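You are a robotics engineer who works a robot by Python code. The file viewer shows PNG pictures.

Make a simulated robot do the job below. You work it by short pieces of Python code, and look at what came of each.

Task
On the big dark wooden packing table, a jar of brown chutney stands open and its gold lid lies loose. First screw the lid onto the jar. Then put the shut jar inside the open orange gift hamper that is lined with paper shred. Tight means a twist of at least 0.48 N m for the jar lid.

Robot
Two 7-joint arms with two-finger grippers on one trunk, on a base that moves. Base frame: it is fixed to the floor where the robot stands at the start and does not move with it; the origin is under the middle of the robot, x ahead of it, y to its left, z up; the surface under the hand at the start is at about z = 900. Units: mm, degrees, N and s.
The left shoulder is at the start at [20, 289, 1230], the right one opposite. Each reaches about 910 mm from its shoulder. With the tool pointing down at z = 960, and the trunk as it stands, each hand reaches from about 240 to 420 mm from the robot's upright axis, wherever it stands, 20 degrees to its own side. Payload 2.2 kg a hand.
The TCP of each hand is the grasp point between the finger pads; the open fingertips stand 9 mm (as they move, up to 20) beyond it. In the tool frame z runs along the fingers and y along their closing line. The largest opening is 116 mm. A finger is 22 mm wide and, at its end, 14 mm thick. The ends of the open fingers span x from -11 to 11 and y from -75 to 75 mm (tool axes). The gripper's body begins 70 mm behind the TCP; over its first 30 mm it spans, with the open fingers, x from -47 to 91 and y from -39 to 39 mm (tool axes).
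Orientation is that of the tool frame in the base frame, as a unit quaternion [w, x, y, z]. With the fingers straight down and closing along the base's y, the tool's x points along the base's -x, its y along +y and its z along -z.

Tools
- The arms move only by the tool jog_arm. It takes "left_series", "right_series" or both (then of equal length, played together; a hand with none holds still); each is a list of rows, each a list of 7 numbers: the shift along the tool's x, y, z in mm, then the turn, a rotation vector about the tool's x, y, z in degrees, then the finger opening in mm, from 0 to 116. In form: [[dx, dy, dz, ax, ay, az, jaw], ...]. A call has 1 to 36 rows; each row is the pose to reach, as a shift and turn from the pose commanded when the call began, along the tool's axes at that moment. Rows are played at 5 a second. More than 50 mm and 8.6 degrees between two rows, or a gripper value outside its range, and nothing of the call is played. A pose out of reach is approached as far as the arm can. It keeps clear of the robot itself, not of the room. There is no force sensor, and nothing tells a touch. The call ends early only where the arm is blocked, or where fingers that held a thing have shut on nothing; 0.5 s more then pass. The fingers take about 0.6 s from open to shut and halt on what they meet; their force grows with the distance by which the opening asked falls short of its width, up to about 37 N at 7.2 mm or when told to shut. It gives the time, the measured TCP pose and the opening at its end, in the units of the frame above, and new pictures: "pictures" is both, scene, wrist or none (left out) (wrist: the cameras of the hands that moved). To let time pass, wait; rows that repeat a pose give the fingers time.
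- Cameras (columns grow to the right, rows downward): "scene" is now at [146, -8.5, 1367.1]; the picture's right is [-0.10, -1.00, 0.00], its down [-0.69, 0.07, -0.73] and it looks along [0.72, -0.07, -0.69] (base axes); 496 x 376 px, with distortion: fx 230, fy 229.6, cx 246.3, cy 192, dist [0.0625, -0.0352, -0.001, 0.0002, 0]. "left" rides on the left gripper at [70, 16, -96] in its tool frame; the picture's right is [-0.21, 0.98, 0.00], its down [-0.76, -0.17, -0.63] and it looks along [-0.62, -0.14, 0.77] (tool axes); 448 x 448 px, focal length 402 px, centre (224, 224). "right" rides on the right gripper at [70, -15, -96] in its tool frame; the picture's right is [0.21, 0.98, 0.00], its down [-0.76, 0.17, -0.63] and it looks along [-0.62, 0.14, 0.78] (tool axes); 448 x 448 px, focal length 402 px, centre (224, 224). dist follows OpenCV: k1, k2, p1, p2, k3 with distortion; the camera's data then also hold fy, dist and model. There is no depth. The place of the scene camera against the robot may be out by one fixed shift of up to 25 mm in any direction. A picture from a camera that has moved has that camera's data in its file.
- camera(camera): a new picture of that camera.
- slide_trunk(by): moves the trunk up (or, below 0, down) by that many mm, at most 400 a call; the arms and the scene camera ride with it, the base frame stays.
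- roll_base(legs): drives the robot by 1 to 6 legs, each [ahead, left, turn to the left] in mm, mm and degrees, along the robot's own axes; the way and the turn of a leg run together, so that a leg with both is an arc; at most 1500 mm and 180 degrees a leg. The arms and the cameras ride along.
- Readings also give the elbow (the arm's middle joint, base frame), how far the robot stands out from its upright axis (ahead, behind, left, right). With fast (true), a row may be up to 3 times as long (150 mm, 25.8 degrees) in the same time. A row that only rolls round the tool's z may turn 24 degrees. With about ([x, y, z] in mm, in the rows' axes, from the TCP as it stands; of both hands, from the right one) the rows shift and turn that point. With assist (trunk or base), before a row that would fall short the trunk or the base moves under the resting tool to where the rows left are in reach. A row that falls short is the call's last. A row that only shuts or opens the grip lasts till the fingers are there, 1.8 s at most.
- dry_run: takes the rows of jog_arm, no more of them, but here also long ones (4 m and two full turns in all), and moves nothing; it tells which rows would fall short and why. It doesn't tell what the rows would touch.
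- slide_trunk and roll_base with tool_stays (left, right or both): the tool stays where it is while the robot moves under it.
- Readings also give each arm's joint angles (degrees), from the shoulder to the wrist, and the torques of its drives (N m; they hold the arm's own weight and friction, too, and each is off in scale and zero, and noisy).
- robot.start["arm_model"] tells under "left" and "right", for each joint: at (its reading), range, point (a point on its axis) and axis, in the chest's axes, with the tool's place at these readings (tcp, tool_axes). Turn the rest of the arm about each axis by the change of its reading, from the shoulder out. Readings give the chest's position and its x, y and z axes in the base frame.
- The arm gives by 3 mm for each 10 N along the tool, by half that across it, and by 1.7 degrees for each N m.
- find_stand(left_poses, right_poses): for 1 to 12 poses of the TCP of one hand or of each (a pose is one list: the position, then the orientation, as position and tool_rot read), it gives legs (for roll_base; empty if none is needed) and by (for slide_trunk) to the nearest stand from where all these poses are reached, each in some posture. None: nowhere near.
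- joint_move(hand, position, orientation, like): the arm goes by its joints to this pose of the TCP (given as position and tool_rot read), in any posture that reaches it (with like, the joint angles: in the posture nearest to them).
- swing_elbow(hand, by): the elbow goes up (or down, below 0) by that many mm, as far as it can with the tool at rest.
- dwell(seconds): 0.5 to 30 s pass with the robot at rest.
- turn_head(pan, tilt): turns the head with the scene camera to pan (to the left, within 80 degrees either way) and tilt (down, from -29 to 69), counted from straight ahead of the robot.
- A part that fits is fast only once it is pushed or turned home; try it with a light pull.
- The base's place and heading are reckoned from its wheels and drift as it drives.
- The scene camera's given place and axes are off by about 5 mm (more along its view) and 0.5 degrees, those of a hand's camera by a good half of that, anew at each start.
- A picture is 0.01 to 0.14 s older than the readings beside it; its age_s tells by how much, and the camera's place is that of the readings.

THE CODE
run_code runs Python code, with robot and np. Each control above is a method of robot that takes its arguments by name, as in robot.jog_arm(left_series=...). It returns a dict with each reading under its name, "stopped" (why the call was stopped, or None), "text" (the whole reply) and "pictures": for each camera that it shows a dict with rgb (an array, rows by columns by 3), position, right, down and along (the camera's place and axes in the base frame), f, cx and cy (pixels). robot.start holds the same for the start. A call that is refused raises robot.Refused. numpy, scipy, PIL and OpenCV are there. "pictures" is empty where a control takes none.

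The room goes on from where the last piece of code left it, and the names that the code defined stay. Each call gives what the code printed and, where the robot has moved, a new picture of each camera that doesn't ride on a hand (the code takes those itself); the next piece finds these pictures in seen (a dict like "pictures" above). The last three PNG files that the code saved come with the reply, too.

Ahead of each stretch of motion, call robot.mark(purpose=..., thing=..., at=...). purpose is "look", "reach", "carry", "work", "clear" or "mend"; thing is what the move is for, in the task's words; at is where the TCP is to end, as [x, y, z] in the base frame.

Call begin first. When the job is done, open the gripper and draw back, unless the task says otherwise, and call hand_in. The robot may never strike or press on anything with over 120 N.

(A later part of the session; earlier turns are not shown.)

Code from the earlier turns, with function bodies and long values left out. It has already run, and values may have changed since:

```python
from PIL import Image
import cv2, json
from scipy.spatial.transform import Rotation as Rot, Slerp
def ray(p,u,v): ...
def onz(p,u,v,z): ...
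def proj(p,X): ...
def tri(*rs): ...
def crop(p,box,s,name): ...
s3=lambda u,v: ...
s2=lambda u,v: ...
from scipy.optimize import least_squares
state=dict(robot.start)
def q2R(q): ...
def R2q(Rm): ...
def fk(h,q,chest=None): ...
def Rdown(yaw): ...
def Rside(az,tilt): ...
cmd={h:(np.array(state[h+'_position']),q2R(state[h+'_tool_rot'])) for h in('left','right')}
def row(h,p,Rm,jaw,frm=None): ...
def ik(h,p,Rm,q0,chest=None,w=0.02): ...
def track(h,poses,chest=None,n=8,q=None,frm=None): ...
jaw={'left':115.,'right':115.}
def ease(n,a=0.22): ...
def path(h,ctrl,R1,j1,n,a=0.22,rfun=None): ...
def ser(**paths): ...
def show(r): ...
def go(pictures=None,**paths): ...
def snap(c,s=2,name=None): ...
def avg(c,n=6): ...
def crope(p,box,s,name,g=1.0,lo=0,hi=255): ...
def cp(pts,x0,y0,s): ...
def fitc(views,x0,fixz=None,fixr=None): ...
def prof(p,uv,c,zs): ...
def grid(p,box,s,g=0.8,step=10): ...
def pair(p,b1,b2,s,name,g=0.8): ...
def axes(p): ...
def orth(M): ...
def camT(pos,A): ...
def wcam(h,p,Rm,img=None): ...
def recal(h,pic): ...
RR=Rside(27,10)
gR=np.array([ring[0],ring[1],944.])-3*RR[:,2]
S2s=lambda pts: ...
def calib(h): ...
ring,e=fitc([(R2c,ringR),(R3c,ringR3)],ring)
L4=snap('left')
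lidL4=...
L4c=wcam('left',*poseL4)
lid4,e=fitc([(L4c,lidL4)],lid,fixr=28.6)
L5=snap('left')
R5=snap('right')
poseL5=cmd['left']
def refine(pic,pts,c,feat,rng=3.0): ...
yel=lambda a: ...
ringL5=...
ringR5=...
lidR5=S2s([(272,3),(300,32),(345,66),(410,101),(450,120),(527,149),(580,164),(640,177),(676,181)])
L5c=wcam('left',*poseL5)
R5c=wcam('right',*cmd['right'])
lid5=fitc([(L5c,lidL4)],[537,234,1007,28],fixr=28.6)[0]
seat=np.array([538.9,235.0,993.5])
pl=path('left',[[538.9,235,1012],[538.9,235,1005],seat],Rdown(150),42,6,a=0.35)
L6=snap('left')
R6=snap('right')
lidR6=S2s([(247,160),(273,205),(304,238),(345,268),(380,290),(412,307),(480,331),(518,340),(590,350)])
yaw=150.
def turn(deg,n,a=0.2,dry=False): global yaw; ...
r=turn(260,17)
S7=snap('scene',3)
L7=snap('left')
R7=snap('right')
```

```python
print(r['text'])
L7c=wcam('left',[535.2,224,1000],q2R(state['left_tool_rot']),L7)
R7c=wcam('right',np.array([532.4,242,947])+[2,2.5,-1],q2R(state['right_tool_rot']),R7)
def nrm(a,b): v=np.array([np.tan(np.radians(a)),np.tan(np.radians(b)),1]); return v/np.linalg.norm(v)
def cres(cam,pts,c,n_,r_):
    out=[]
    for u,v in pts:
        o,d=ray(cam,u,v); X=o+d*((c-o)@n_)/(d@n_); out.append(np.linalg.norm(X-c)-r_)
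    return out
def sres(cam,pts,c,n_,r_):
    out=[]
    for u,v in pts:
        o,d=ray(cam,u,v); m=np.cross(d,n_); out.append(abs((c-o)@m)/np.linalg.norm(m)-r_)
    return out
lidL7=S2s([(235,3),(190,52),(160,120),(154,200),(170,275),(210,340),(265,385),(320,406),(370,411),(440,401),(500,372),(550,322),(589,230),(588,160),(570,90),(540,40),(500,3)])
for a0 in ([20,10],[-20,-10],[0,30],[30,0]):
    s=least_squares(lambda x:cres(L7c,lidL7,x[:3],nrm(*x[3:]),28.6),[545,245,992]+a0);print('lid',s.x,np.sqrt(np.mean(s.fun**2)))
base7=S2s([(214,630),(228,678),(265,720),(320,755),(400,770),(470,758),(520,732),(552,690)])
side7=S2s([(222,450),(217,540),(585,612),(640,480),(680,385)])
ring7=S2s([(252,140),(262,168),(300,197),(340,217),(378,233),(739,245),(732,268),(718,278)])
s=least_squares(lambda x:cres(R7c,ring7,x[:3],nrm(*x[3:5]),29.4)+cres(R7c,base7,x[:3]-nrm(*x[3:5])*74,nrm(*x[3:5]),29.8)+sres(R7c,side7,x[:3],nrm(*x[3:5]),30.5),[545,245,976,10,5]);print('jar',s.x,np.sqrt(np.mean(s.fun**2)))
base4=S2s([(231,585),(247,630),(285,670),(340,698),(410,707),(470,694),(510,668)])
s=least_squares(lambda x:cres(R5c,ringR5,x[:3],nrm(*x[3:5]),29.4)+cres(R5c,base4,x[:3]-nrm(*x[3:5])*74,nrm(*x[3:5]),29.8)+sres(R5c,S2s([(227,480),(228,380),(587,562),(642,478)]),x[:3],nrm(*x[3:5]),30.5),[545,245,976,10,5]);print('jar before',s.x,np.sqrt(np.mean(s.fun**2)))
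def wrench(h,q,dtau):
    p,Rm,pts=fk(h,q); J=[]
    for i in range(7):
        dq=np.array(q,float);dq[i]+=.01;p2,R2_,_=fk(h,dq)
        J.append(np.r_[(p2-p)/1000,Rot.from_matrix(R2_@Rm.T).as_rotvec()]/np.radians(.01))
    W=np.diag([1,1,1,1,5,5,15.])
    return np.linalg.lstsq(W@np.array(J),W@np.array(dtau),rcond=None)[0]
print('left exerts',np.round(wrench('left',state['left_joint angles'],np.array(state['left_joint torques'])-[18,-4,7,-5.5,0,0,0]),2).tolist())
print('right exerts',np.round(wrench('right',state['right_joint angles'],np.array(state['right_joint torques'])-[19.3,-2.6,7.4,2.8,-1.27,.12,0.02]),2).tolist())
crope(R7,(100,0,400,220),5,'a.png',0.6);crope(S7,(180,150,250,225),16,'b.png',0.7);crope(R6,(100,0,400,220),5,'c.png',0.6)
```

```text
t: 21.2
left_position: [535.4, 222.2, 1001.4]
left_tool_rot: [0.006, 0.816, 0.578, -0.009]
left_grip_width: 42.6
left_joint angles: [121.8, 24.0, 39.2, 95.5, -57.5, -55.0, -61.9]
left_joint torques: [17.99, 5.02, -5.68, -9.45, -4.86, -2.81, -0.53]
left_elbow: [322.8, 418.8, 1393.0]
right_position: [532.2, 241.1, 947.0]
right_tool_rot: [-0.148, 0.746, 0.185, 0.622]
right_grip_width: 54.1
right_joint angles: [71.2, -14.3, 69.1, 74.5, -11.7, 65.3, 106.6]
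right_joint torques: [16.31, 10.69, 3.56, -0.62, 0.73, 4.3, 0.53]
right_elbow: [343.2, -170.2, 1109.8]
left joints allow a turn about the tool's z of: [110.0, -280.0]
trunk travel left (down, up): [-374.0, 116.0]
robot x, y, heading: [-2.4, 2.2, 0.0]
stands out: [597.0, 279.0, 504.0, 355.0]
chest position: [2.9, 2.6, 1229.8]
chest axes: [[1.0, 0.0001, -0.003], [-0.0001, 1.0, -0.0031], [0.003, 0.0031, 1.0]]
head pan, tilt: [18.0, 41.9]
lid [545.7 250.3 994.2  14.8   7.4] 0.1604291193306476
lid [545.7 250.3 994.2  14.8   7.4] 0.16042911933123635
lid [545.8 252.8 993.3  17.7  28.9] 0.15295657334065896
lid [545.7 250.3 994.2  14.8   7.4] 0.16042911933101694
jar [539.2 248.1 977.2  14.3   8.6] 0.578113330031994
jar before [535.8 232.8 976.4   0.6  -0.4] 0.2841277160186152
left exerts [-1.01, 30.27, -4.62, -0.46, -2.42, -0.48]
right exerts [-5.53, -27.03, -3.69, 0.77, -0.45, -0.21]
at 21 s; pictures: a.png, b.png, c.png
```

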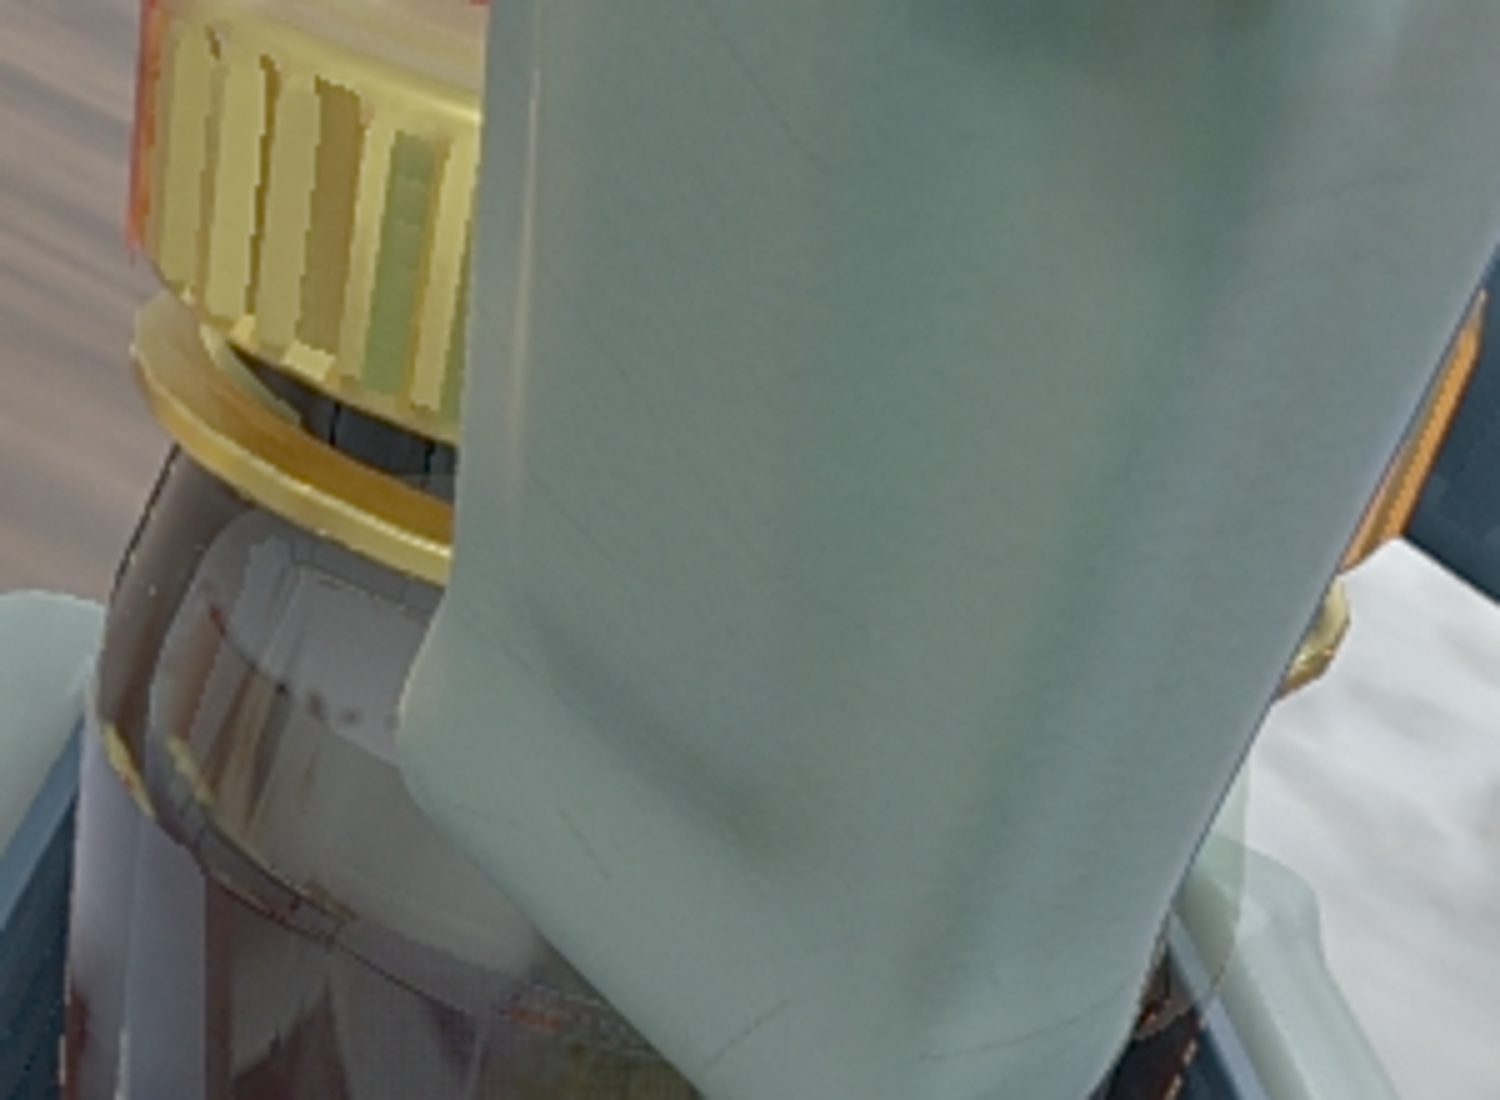

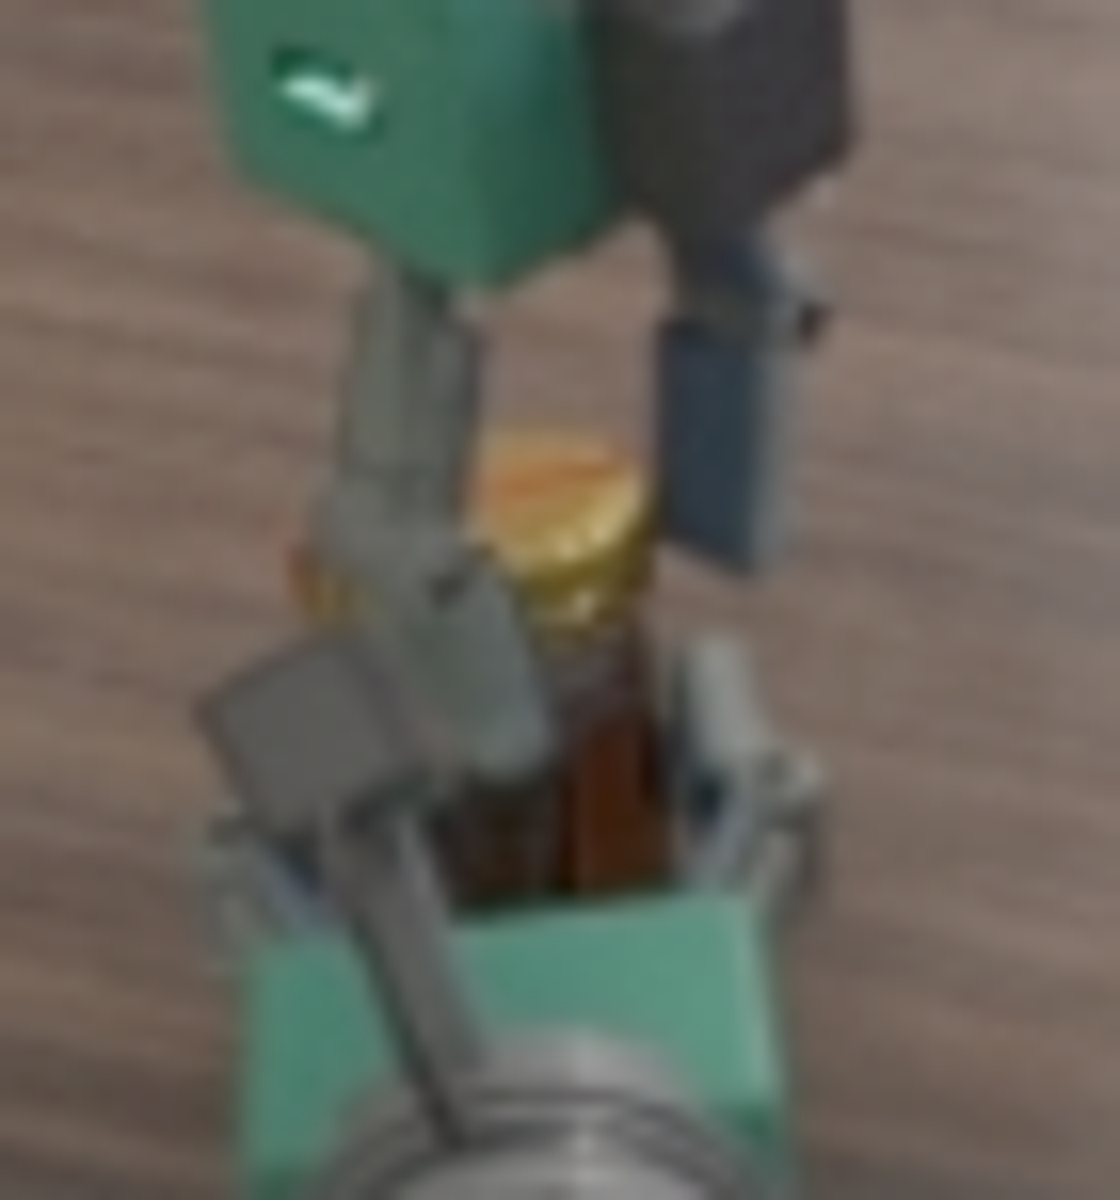

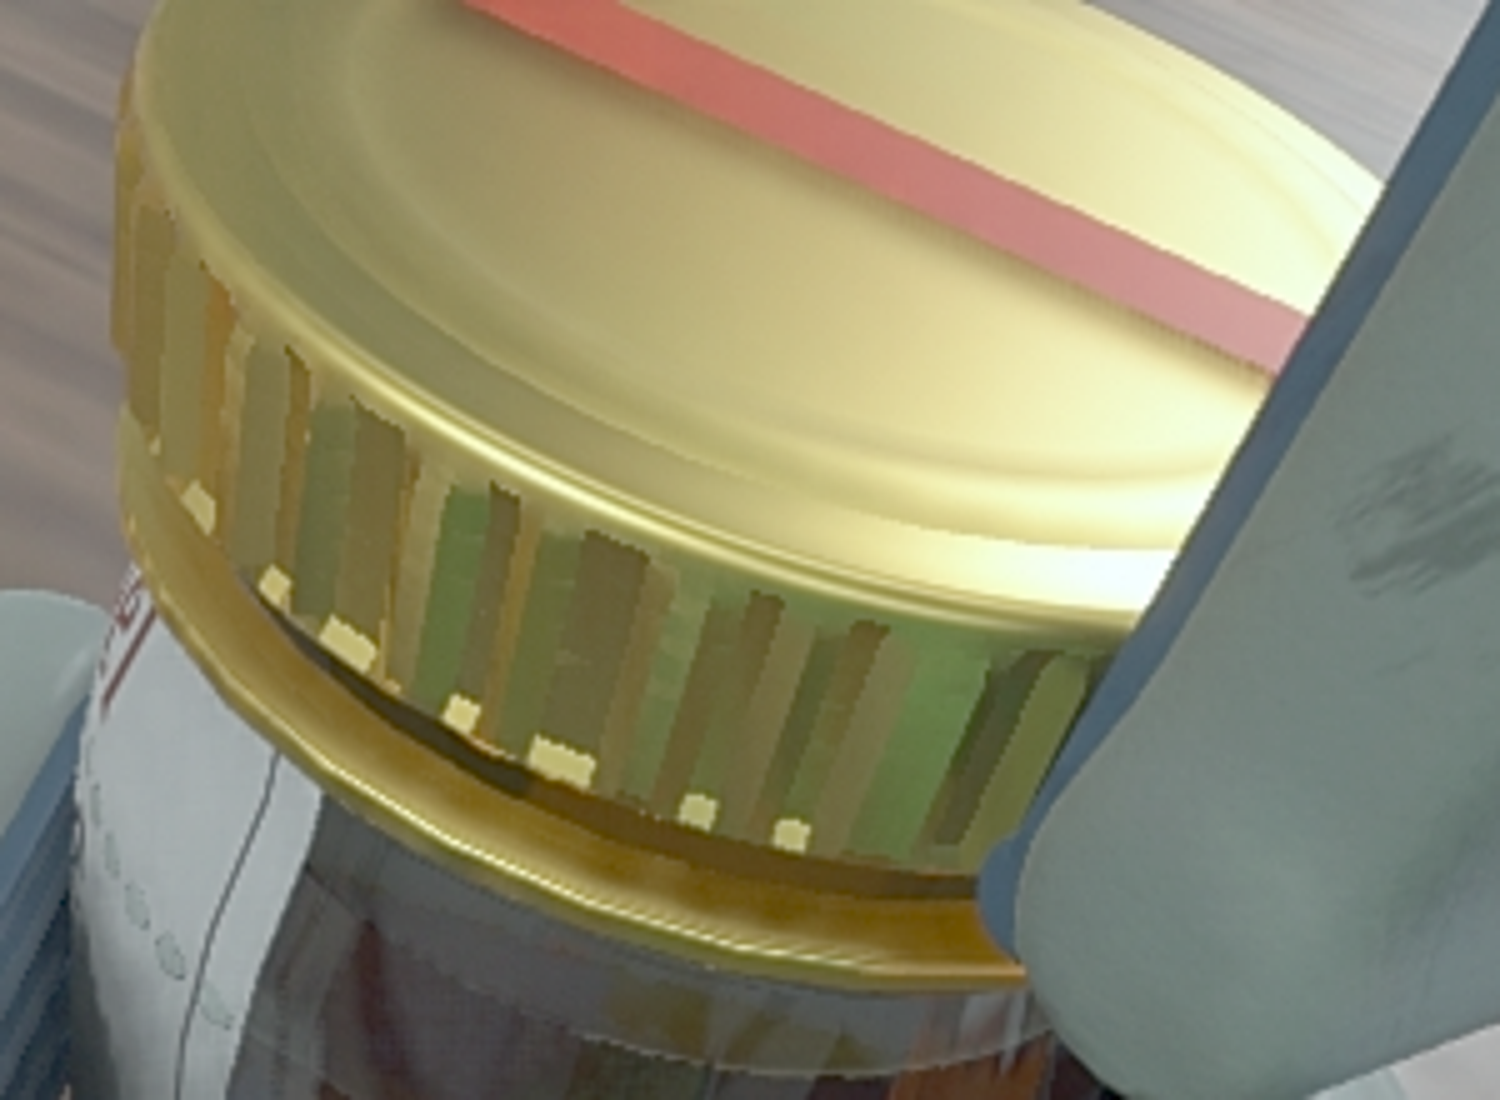

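```python
def onplane(cam,uv,c,n_):
    o,d=ray(cam,*uv); return o+d*((c-o)@n_)/(d@n_)
az=lambda v:round(float(np.degrees(np.arctan2(v[1],v[0]))),1)
L6c=wcam('left',[538.9,235,1000],Rdown(150))
a,b=[onz(L6c,*s2(*uv),991.6) for uv in((308,476),(567,259))];print('strip before',az(b-a))
a,b=[onplane(L7c,s2(*uv),np.array([545.7,250.3,994.2]),nrm(14.8,7.4)) for uv in((150,149),(583,270))];print('strip now',az(b-a))
ring7=cp([(133,345),(150,410),(200,465),(300,525),(380,565),(445,587),(1348,620),(1330,670),(1285,695)],100,0,5)
lidb7=cp([(150,275),(200,318),(280,362),(340,392),(400,420),(452,441),(1350,570),(1395,538)],100,0,5)
f=lambda x:cres(R7c,ring7,x[:3],nrm(*x[3:5]),29.4)+cres(R7c,base7,x[:3]-nrm(*x[3:5])*74,nrm(*x[3:5]),29.8)+sres(R7c,side7,x[:3],nrm(*x[3:5]),30.5)
x=least_squares(f,[545,245,976,10,5]).x;print(x);n7=nrm(*x[3:]);c7=x[:3]
for g in (4,5,6,7):print(g,np.array(cres(R7c,lidb7,c7+g*n7,n7,29.6)))
for g in (5,6,7):print('before',g,np.array(cres(R5c,lidR6,np.array([535.8,232.8,976.4+g]),nrm(0,0),29.6)))
print(np.array(cres(R7c,ring7,c7,n7,29.4)),np.array(cres(R5c,ringR5,np.array([535.8,232.8,976.4]),nrm(0,0),29.4)))
print('base centre',c7-76*n7,'lowest z',(c7-76*n7)[2]-29*np.hypot(*n7[:2]))
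def oncyl(cam,uv,c,n_,r_,far):
    o,d=ray(cam,*uv); oo=o-c; oo2=oo-(oo@n_)*n_; d2=d-(d@n_)*n_
    t=np.roots([d2@d2,2*oo2@d2,oo2@oo2-r_**2]).real; t=t.max() if far else t.min()
    return az(oo2+t*d2),round(float((oo+t*d)@n_),1)
c5=np.array([535.8,232.8,976.4])
print('label before',oncyl(R5c,s2(283,520),c5,nrm(0,0),30.6,0),oncyl(R5c,s2(527,145),c5,nrm(0,0),28,1),'line',oncyl(R5c,s2(503,145),c5,nrm(0,0),28,1),oncyl(R5c,s2(262,520),c5,nrm(0,0),30.6,0))
print('lines now',[oncyl(R7c,uv,c7,n7,30,1) for uv in cp([(333,425),(428,460),(140,520)],100,0,5)])
R7a=avg('right',8);crope(R7a,(90,40,370,400),4,'a.png',0.7,5,130)
S7a=avg('scene',8);crope(S7a,(180,160,250,225),16,'b.png',0.6)
```

```text
strip before -87.7
strip now -50.5
[539.3 248.2 976.9  14.3   8.7]
4 [-1.1 -2.3 -3.5 -3.9 -4.  -4.1 -0.8  1.9]
5 [-0.5 -0.8 -1.3 -1.3 -1.1 -1.  -0.5  0.8]
6 [0.6 1.1 1.3 1.6 2.  2.3 0.6 0.4]
7 [2.4 3.5 4.1 4.7 5.3 5.6 2.2 0.9]
before 5 [-0.1 -0.6 -0.8 -1.1 -1.1 -0.9 -1.1 -1.1 -0.9]
before 6 [ 0.2  0.1  0.1 -0.1  0.1  0.2  0.1  0.1  0.2]
before 7 [0.5 0.8 1.  1.  1.2 1.4 1.3 1.3 1.2]
[-0.3 -0.4  0.1  0.   0.3 -0.1  1.2  0.3 -0.1] [-0.3 -0.2 -0.5 -0.3  0.2  0.1 -0.  -0.2 -0.4 -0.3  0.1  0.4  0.6]
base centre [520.7 237.  904.1] lowest z 895.798015809526
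label before (167.8, -35.7) (16.2, -6.1) line (23.0, -7.2) (160.2, -40.5)
lines now [(73.1, -8.2), (59.2, -10.3), (105.9, -10.9)]
at 21 s; pictures: a.png, b.png
```

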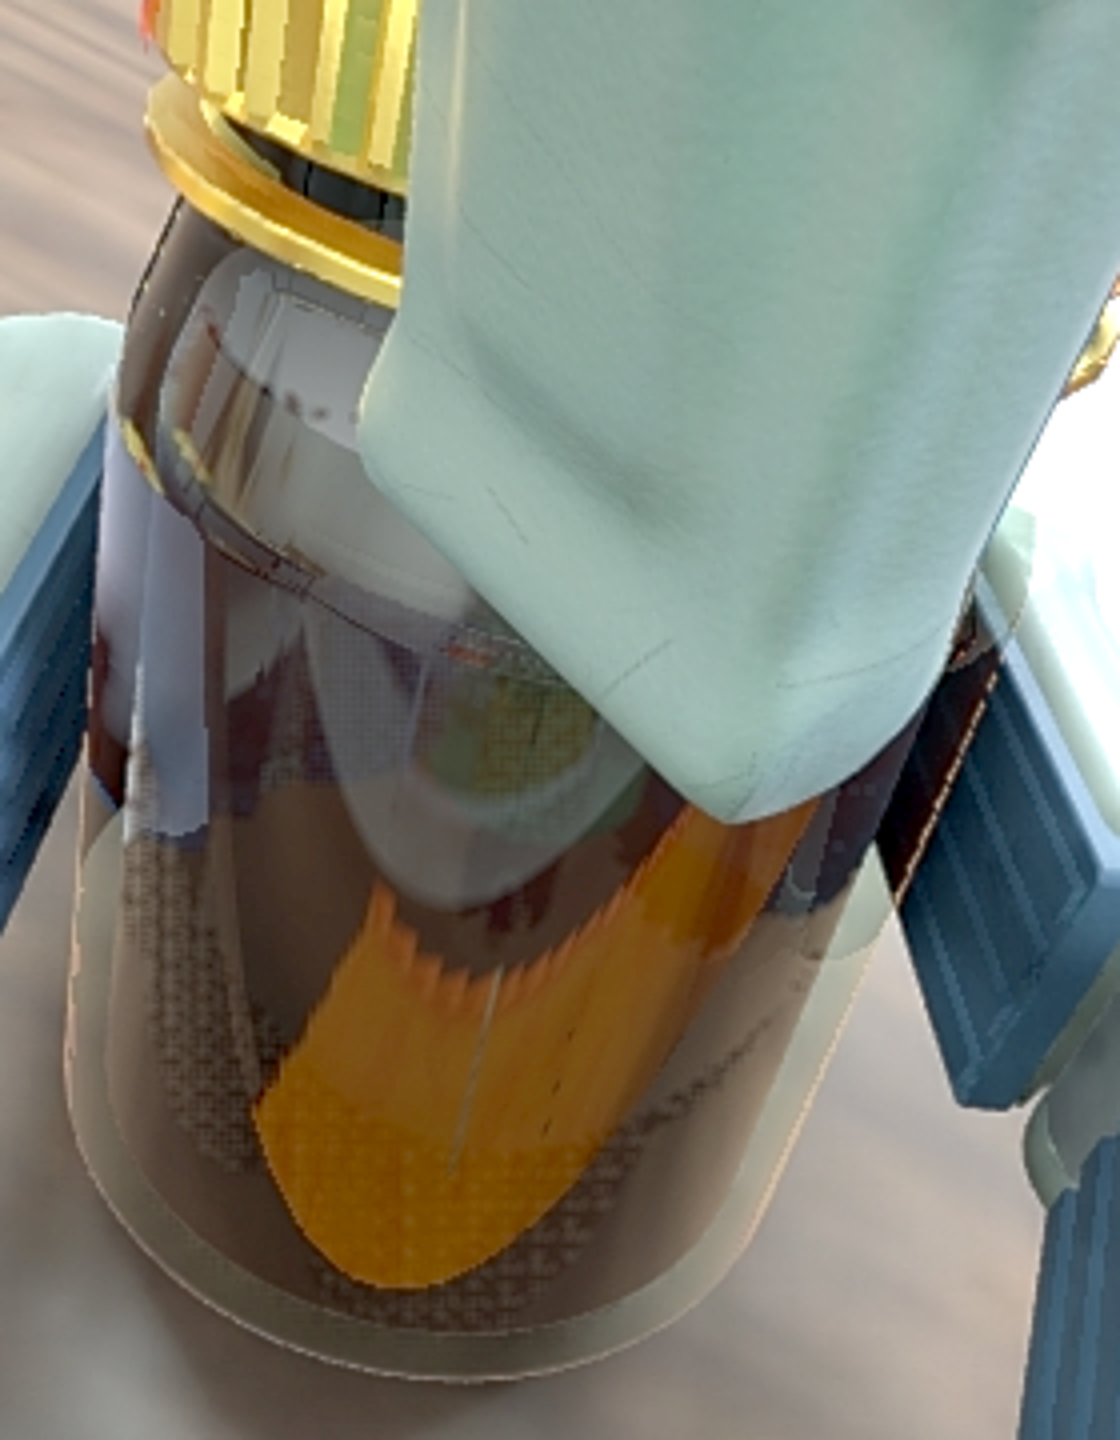

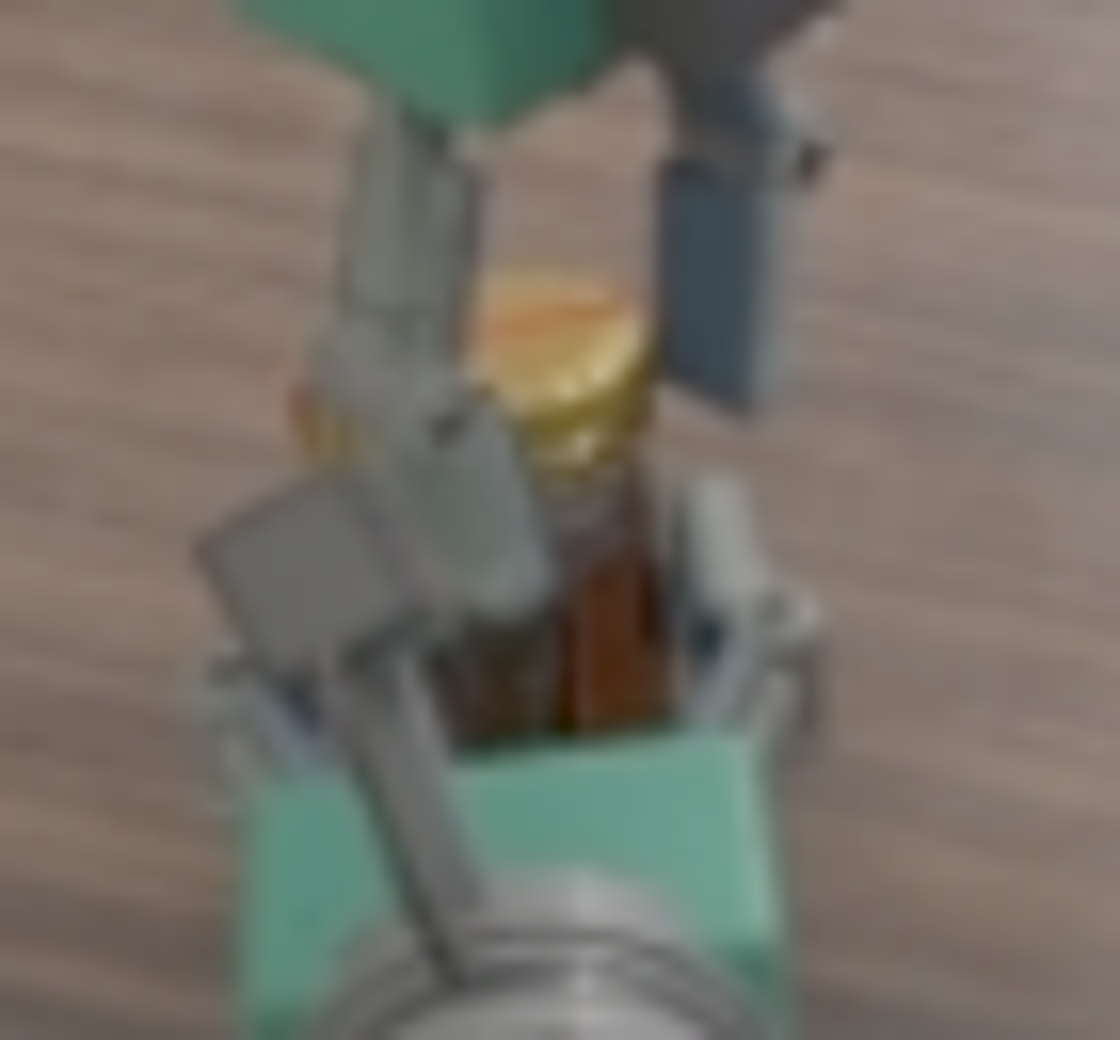

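```python
robot.mark(purpose='mend',thing='gold lid',at=[535,233,1027])
pl=[(np.array(p,float),Rdown(yaw),j) for p,j in (([538.9,235,997],48),([538.9,235,999],56),([538.9,235,1000],66),([538.9,235,1002],76),([538,234.5,1010],82),([536.5,234,1020],82),([535,233,1027],82))]
r=go(left=pl)
S8=snap('scene',3);L8=snap('left');R8=snap('right');poseL8=cmd['left']
```

```text
t 23.1 stopped None chest [4.1, 3.6, 1229.0]
left [533.6, 230.2, 1029.4] d [-1.4 -2.8  2.4] rot err [-0.19, -0.13, 0.05] grip 80.4 q [124.8, 25.4, 40.0, 96.7, -57.7, -57.9, -62.2] tau [20.92, -2.62, 7.64, -4.25, -0.04, -0.14, -0.08] elbow [313.0, 425.9, 1402.3]
right [532.9, 231.9, 947.5] d [-3.2 -1.1  3. ] rot err [0.06, 0.12, 0.25] grip 54.1 q [71.2, -12.8, 69.0, 76.4, -12.7, 66.3, 107.6] tau [17.01, -0.95, 5.24, 2.59, -0.15, 0.13, -0.05] elbow [344.2, -178.6, 1105.2]
at 23 s; pictures: scene, scene.png, left.png, right.png
```

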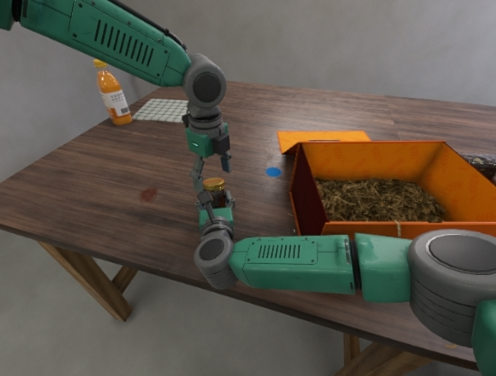

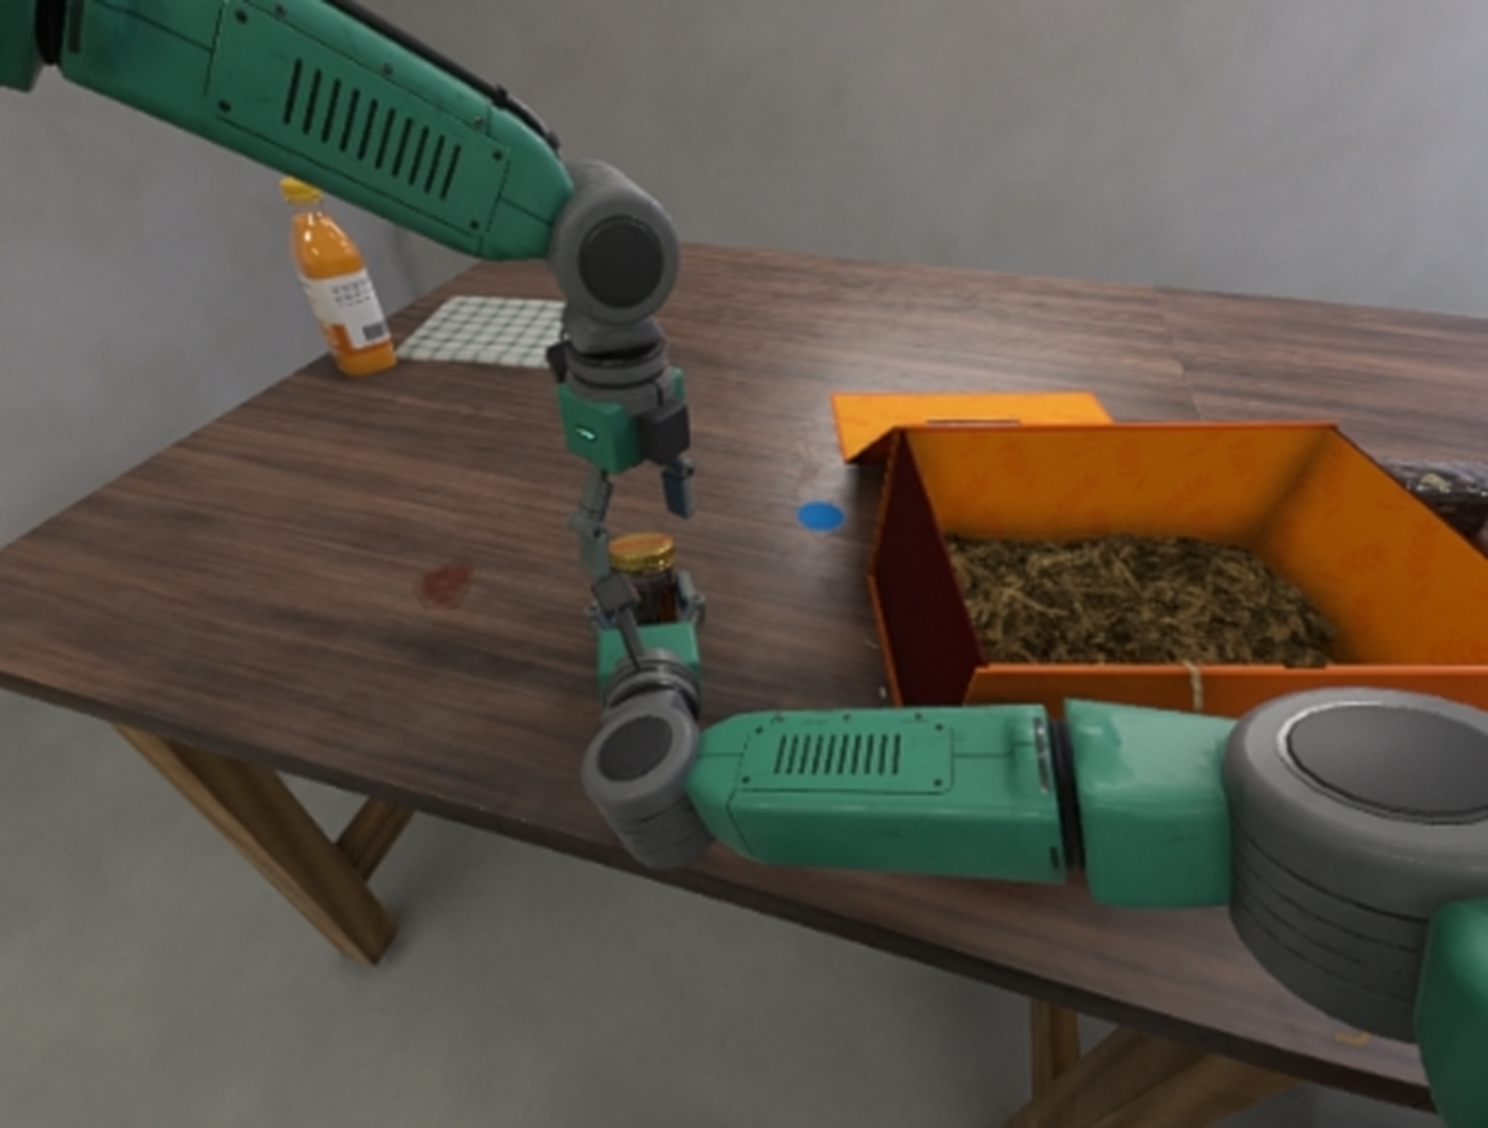

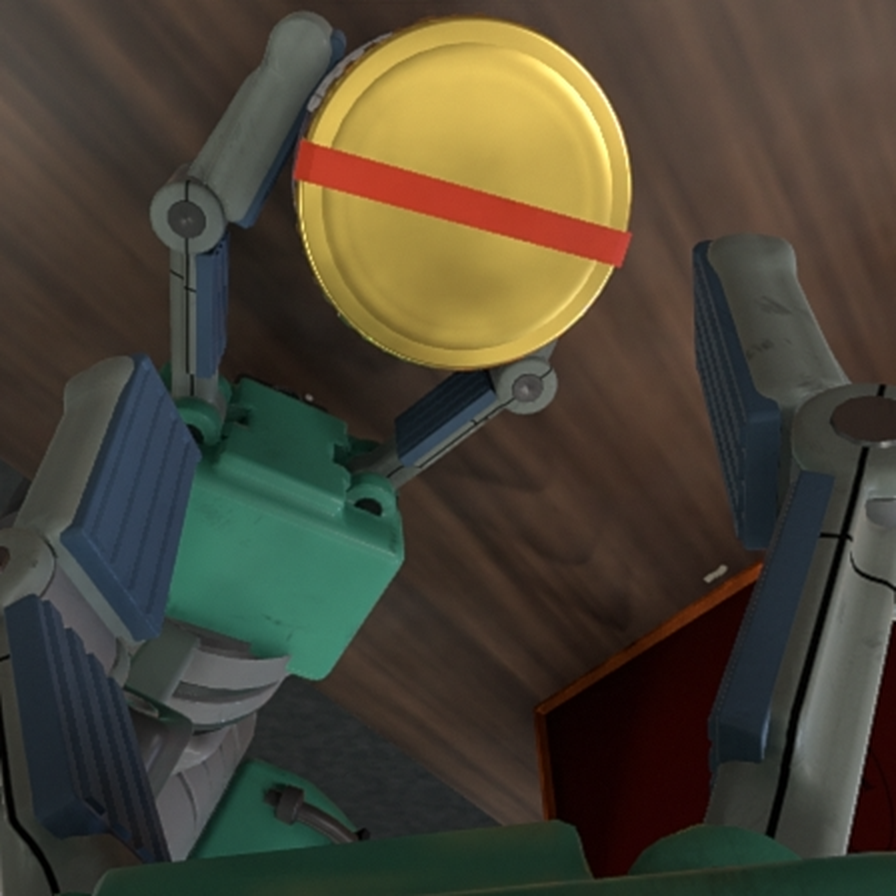

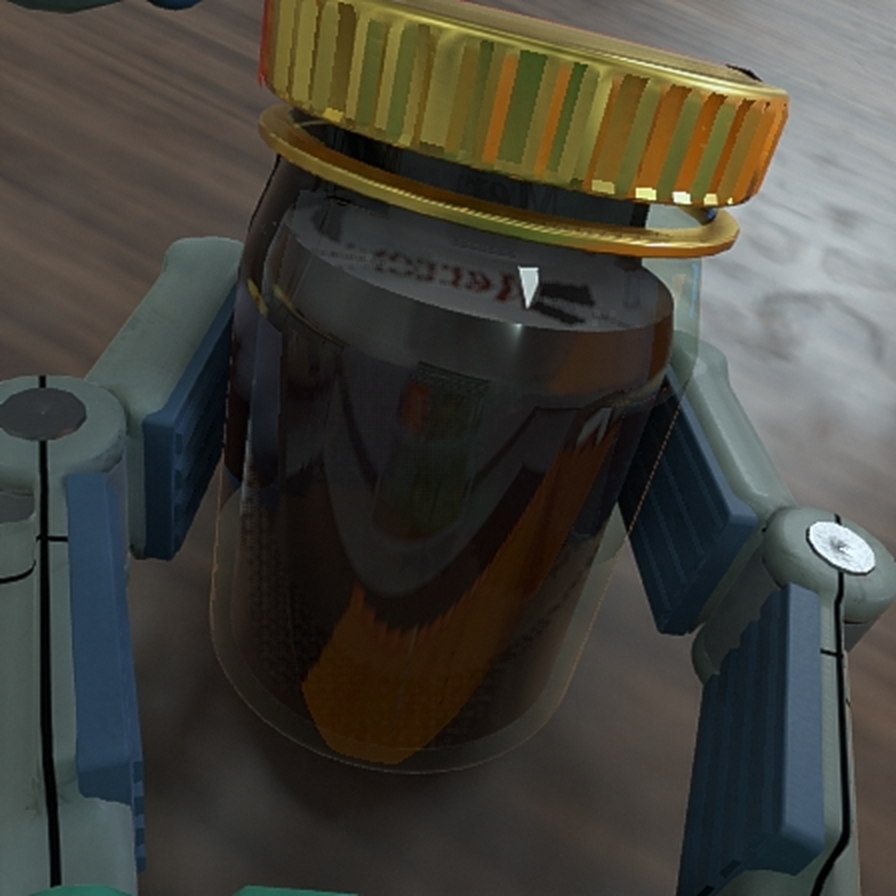

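```python
R8=avg('right',6);R8c=wcam('right',gR+[0,0,2],RR,R8);L8c=wcam('left',poseL8[0]+[0,0,.5],poseL8[1],L8)
ring8=S2s([(259,124),(270,147),(310,172),(370,197),(450,221),(530,239),(610,253),(680,258),(722,252),(739,233),(275,106)])
base8=S2s([(211,630),(226,680),(265,724),(325,758),(410,773),(475,763),(525,736),(555,697)])
side8=S2s([(222,450),(215,540),(587,612),(642,480),(682,385)])
lidb8=S2s([(268,88),(300,110),(350,131),(420,153),(500,173),(590,192),(660,202),(720,207),(750,203)])
f=lambda x:cres(R8c,ring8,x[:3],nrm(*x[3:5]),29.4)+cres(R8c,base8,x[:3]-nrm(*x[3:5])*74,nrm(*x[3:5]),29.8)+sres(R8c,side8,x[:3],nrm(*x[3:5]),30.5)
x=least_squares(f,[545,245,976,10,5]).x;print(x,np.array(f(x)));n8=nrm(*x[3:]);c8=x[:3]
for g in (4,5,6,7):print(g,np.array(cres(R8c,lidb8,c8+g*n8,n8,29.6)))
lidL8=S2s([(470,17),(410,30),(350,70),(312,120),(302,210),(320,280),(365,335),(420,364),(465,370),(520,355),(575,320),(610,275),(632,190),(620,120),(580,60),(525,26)])
s=least_squares(lambda x:cres(L8c,lidL8,x[:3],nrm(*x[3:]),28.6),[545,240,992,15,8]);print('lid',s.x)
def circ(c,n_,r_,k=120):
    u=np.cross(n_,[0,1,0]);u/=np.linalg.norm(u);v=np.cross(n_,u);t=np.linspace(0,2*np.pi,k)
    return c+r_*(np.cos(t)[:,None]*u+np.sin(t)[:,None]*v)
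def over(cam,curves,box,s,name,g=0.7):
    a=np.ascontiguousarray(grid(cam,box,s,g))
    for X,col in curves:
        for u,v in proj(cam,X): cv2.circle(a,(int((u-box[0]+.5)*s),int((v-box[1]+.5)*s)),1,col,-1)
    Image.fromarray(a).save(name)
over(R8c,[(circ(c8,n8,29.4),(255,0,0)),(circ(c8+6*n8,n8,29.6),(0,255,255)),(circ(c8+16*n8,n8,29.4),(255,0,255))],(110,0,410,200),5,'a.png',0.55)
print('label edge',oncyl(R8c,s2(648,215),c8,n8,29,1))
```

```text
[542.1 236.9 978.9  16.7   9.1] [-0.8 -0.2  0.2  0.3  0.  -0.3 -0.   0.1 -0.   0.5  0.5 -0.5  0.1  0.4  0.6  0.5  0.3  0.  -0.2 -0.9 -1.  -1.2 -0.9 -0.7]
4 [-1.6 -3.  -3.9 -5.1 -6.1 -5.8 -4.9 -2.5 -0.2]
5 [-0.8 -0.   0.2 -0.1 -0.8 -0.9 -1.  -0.3 -0.1]
6 [1.5 3.7 4.8 4.9 4.5 4.2 3.4 2.8 1.6]
7 [ 4.9  8.1  9.6 10.1  9.8  9.3  8.1  6.8  4.6]
lid [550.5 242.2 992.2  16.2   7.7]
label edge (-33.1, -4.6)
at 23 s; pictures: a.png
```

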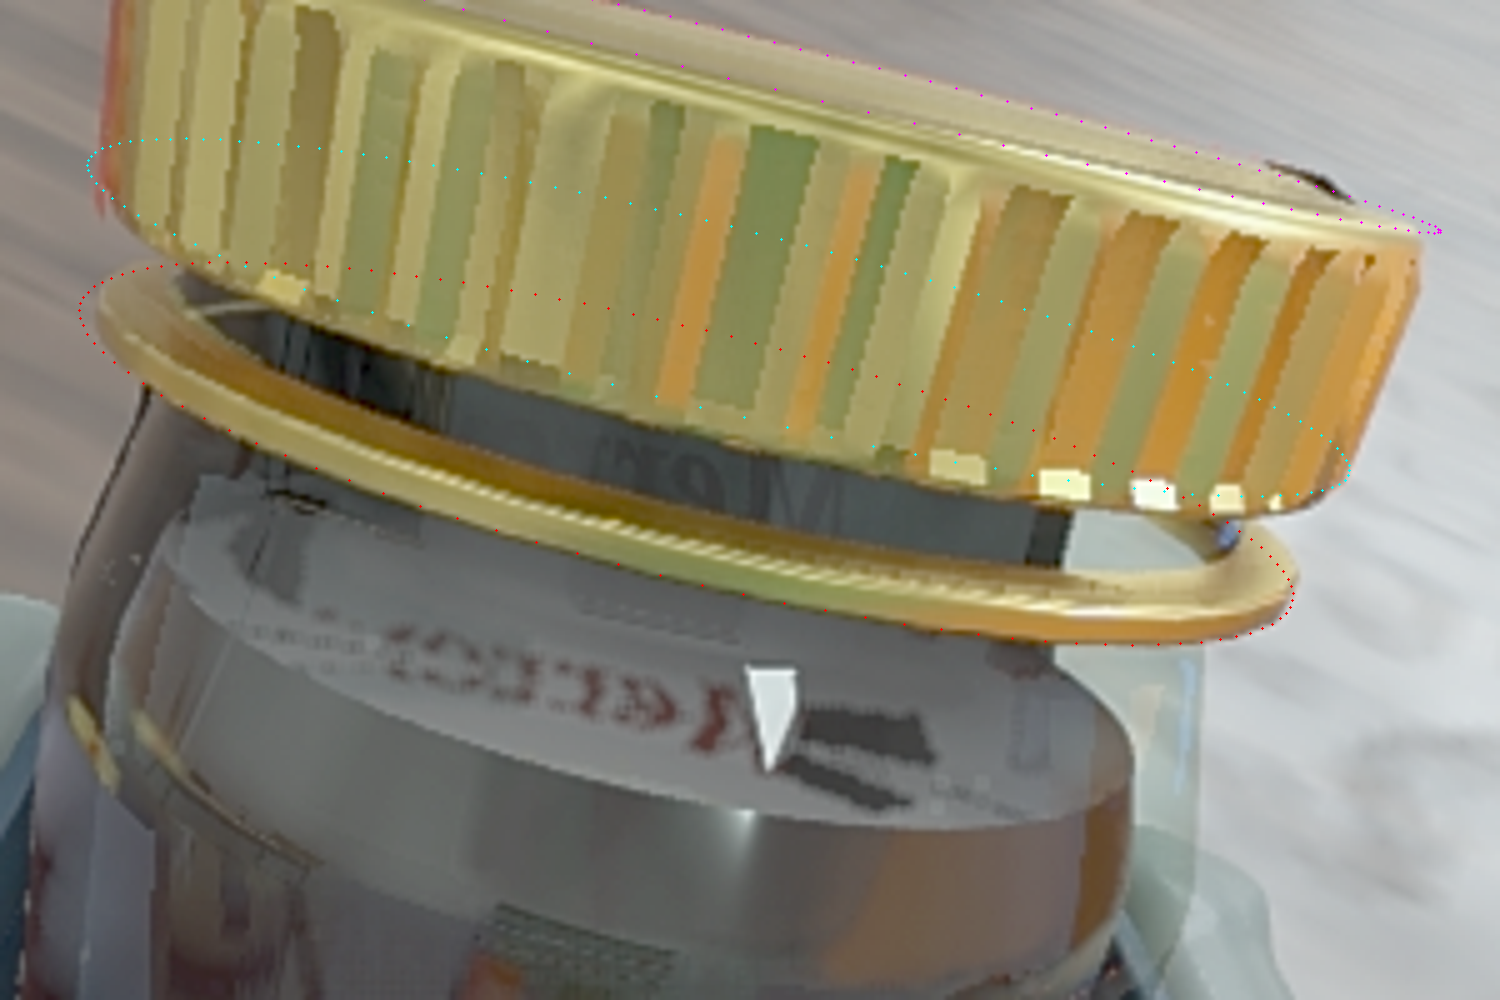

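```python
from scipy.ndimage import map_coordinates
def unwrap(cam,img,c,n_,r_,off,h0=-1,h1=12):
    u=np.cross([0,1,0],n_);u/=np.linalg.norm(u);v=np.cross(n_,u)
    A=np.radians(np.arange(-120,270,.25)+off);H=np.arange(h1,h0,-.1)
    rad=np.cos(A)[:,None]*u+np.sin(A)[:,None]*v
    X=(c+r_*rad)[None]+H[:,None,None]*n_
    uv=proj(cam,X.reshape(-1,3)); vis=((cam['position']-(c+r_*rad))*rad).sum(1)>0
    o=np.stack([map_coordinates(img['rgb'][...,k].astype(float),[uv[:,1],uv[:,0]],order=1) for k in range(3)],-1).reshape(len(H),len(A),3)
    return ((o*vis[None,:,None]/255)**.7*255).astype(np.uint8)
Z=np.array([0,0,1.])
U=[unwrap(R5c,R5,np.array([534.8,232.4,1000]),Z,29.6,0),unwrap(R5c,R6,np.array([535.1,232.4,983]),Z,29.6,0),unwrap(L4c,L4,lid4[:3]-10.5*Z,Z,28.7,0),
   unwrap(R8c,R8,c8+5*n8+[.2,-.4,0],n8,29.3,-143),unwrap(R8c,R8,c8+5*n8+[.2,-.4,0],n8,29.3,-323)]
Image.fromarray(np.vstack(U)).save('a.png')
```

```text
at 23 s; pictures: a.png
```

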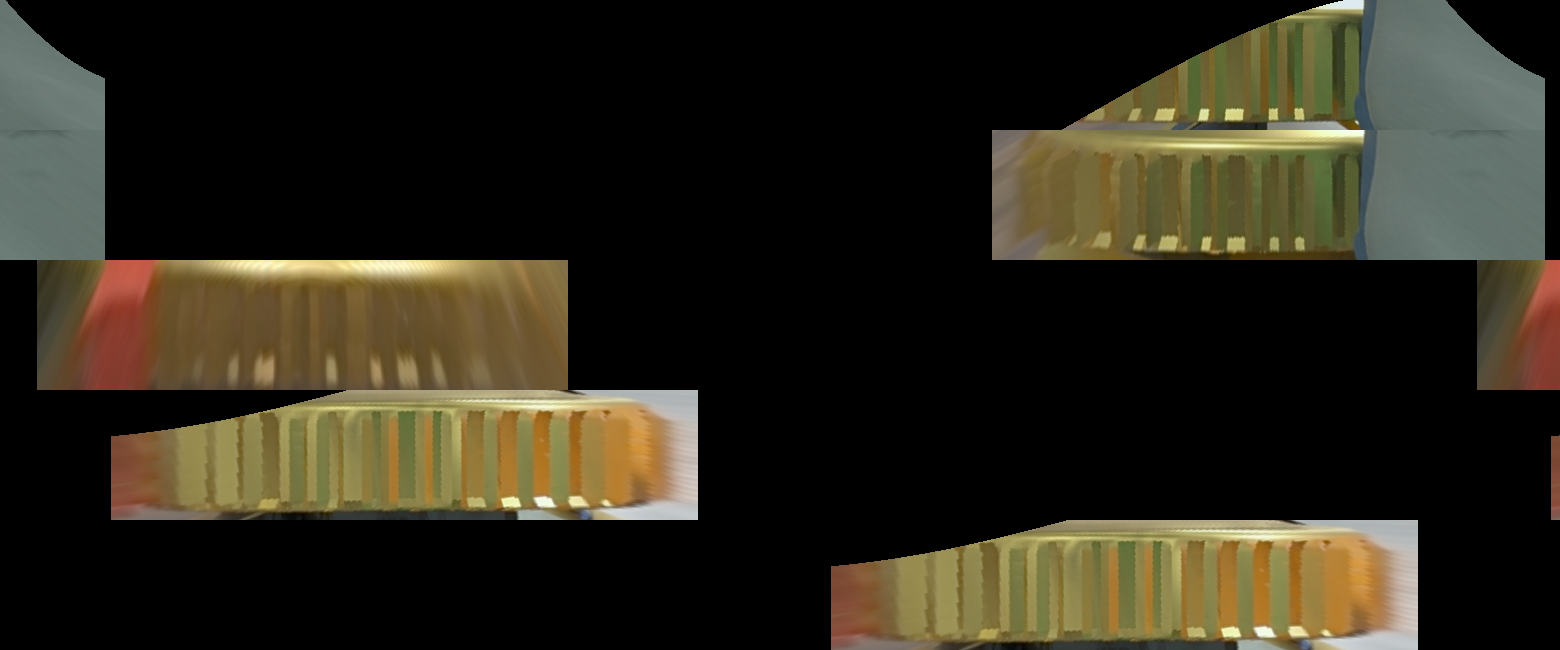

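```python
a_=np.array([np.cos(np.radians(27)),np.sin(np.radians(27)),0])
gR2=gR-20*a_
robot.mark(purpose='mend',thing='jar of brown chutney',at=gR2.tolist())
pr=[(gR-s*20*a_,RR,j) for s,j in ((0,52),(.08,55),(.25,58),(.5,58),(.75,61),(.93,65),(1,70))]
r=go(right=pr)
L9=snap('left');R9=snap('right');poseL9=cmd['left'];poseR9=cmd['right']
```

```text
t 25.1 stopped None chest [5.0, 3.8, 1229.1]
left [534.0, 229.9, 1029.1] d [-1.  -3.1  2.1] rot err [-0.19, -0.13, 0.05] grip 80.4 q [124.9, 25.4, 40.0, 96.8, -57.7, -57.9, -62.2] tau [21.8, -1.74, 7.34, -3.95, -0.08, -0.03, 0.03] elbow [308.7, 425.9, 1402.4]
right [517.2, 222.0, 946.2] d [-1.  -1.9  1.7] rot err [-0.02, 0.34, -0.08] grip 68.6 q [71.0, -11.3, 68.6, 81.0, -13.0, 69.5, 107.3] tau [18.4, -3.28, 7.23, 2.92, -1.19, 0.17, 0.03] elbow [348.2, -186.8, 1102.1]
at 25 s; pictures: scene, left.png, right.png
```

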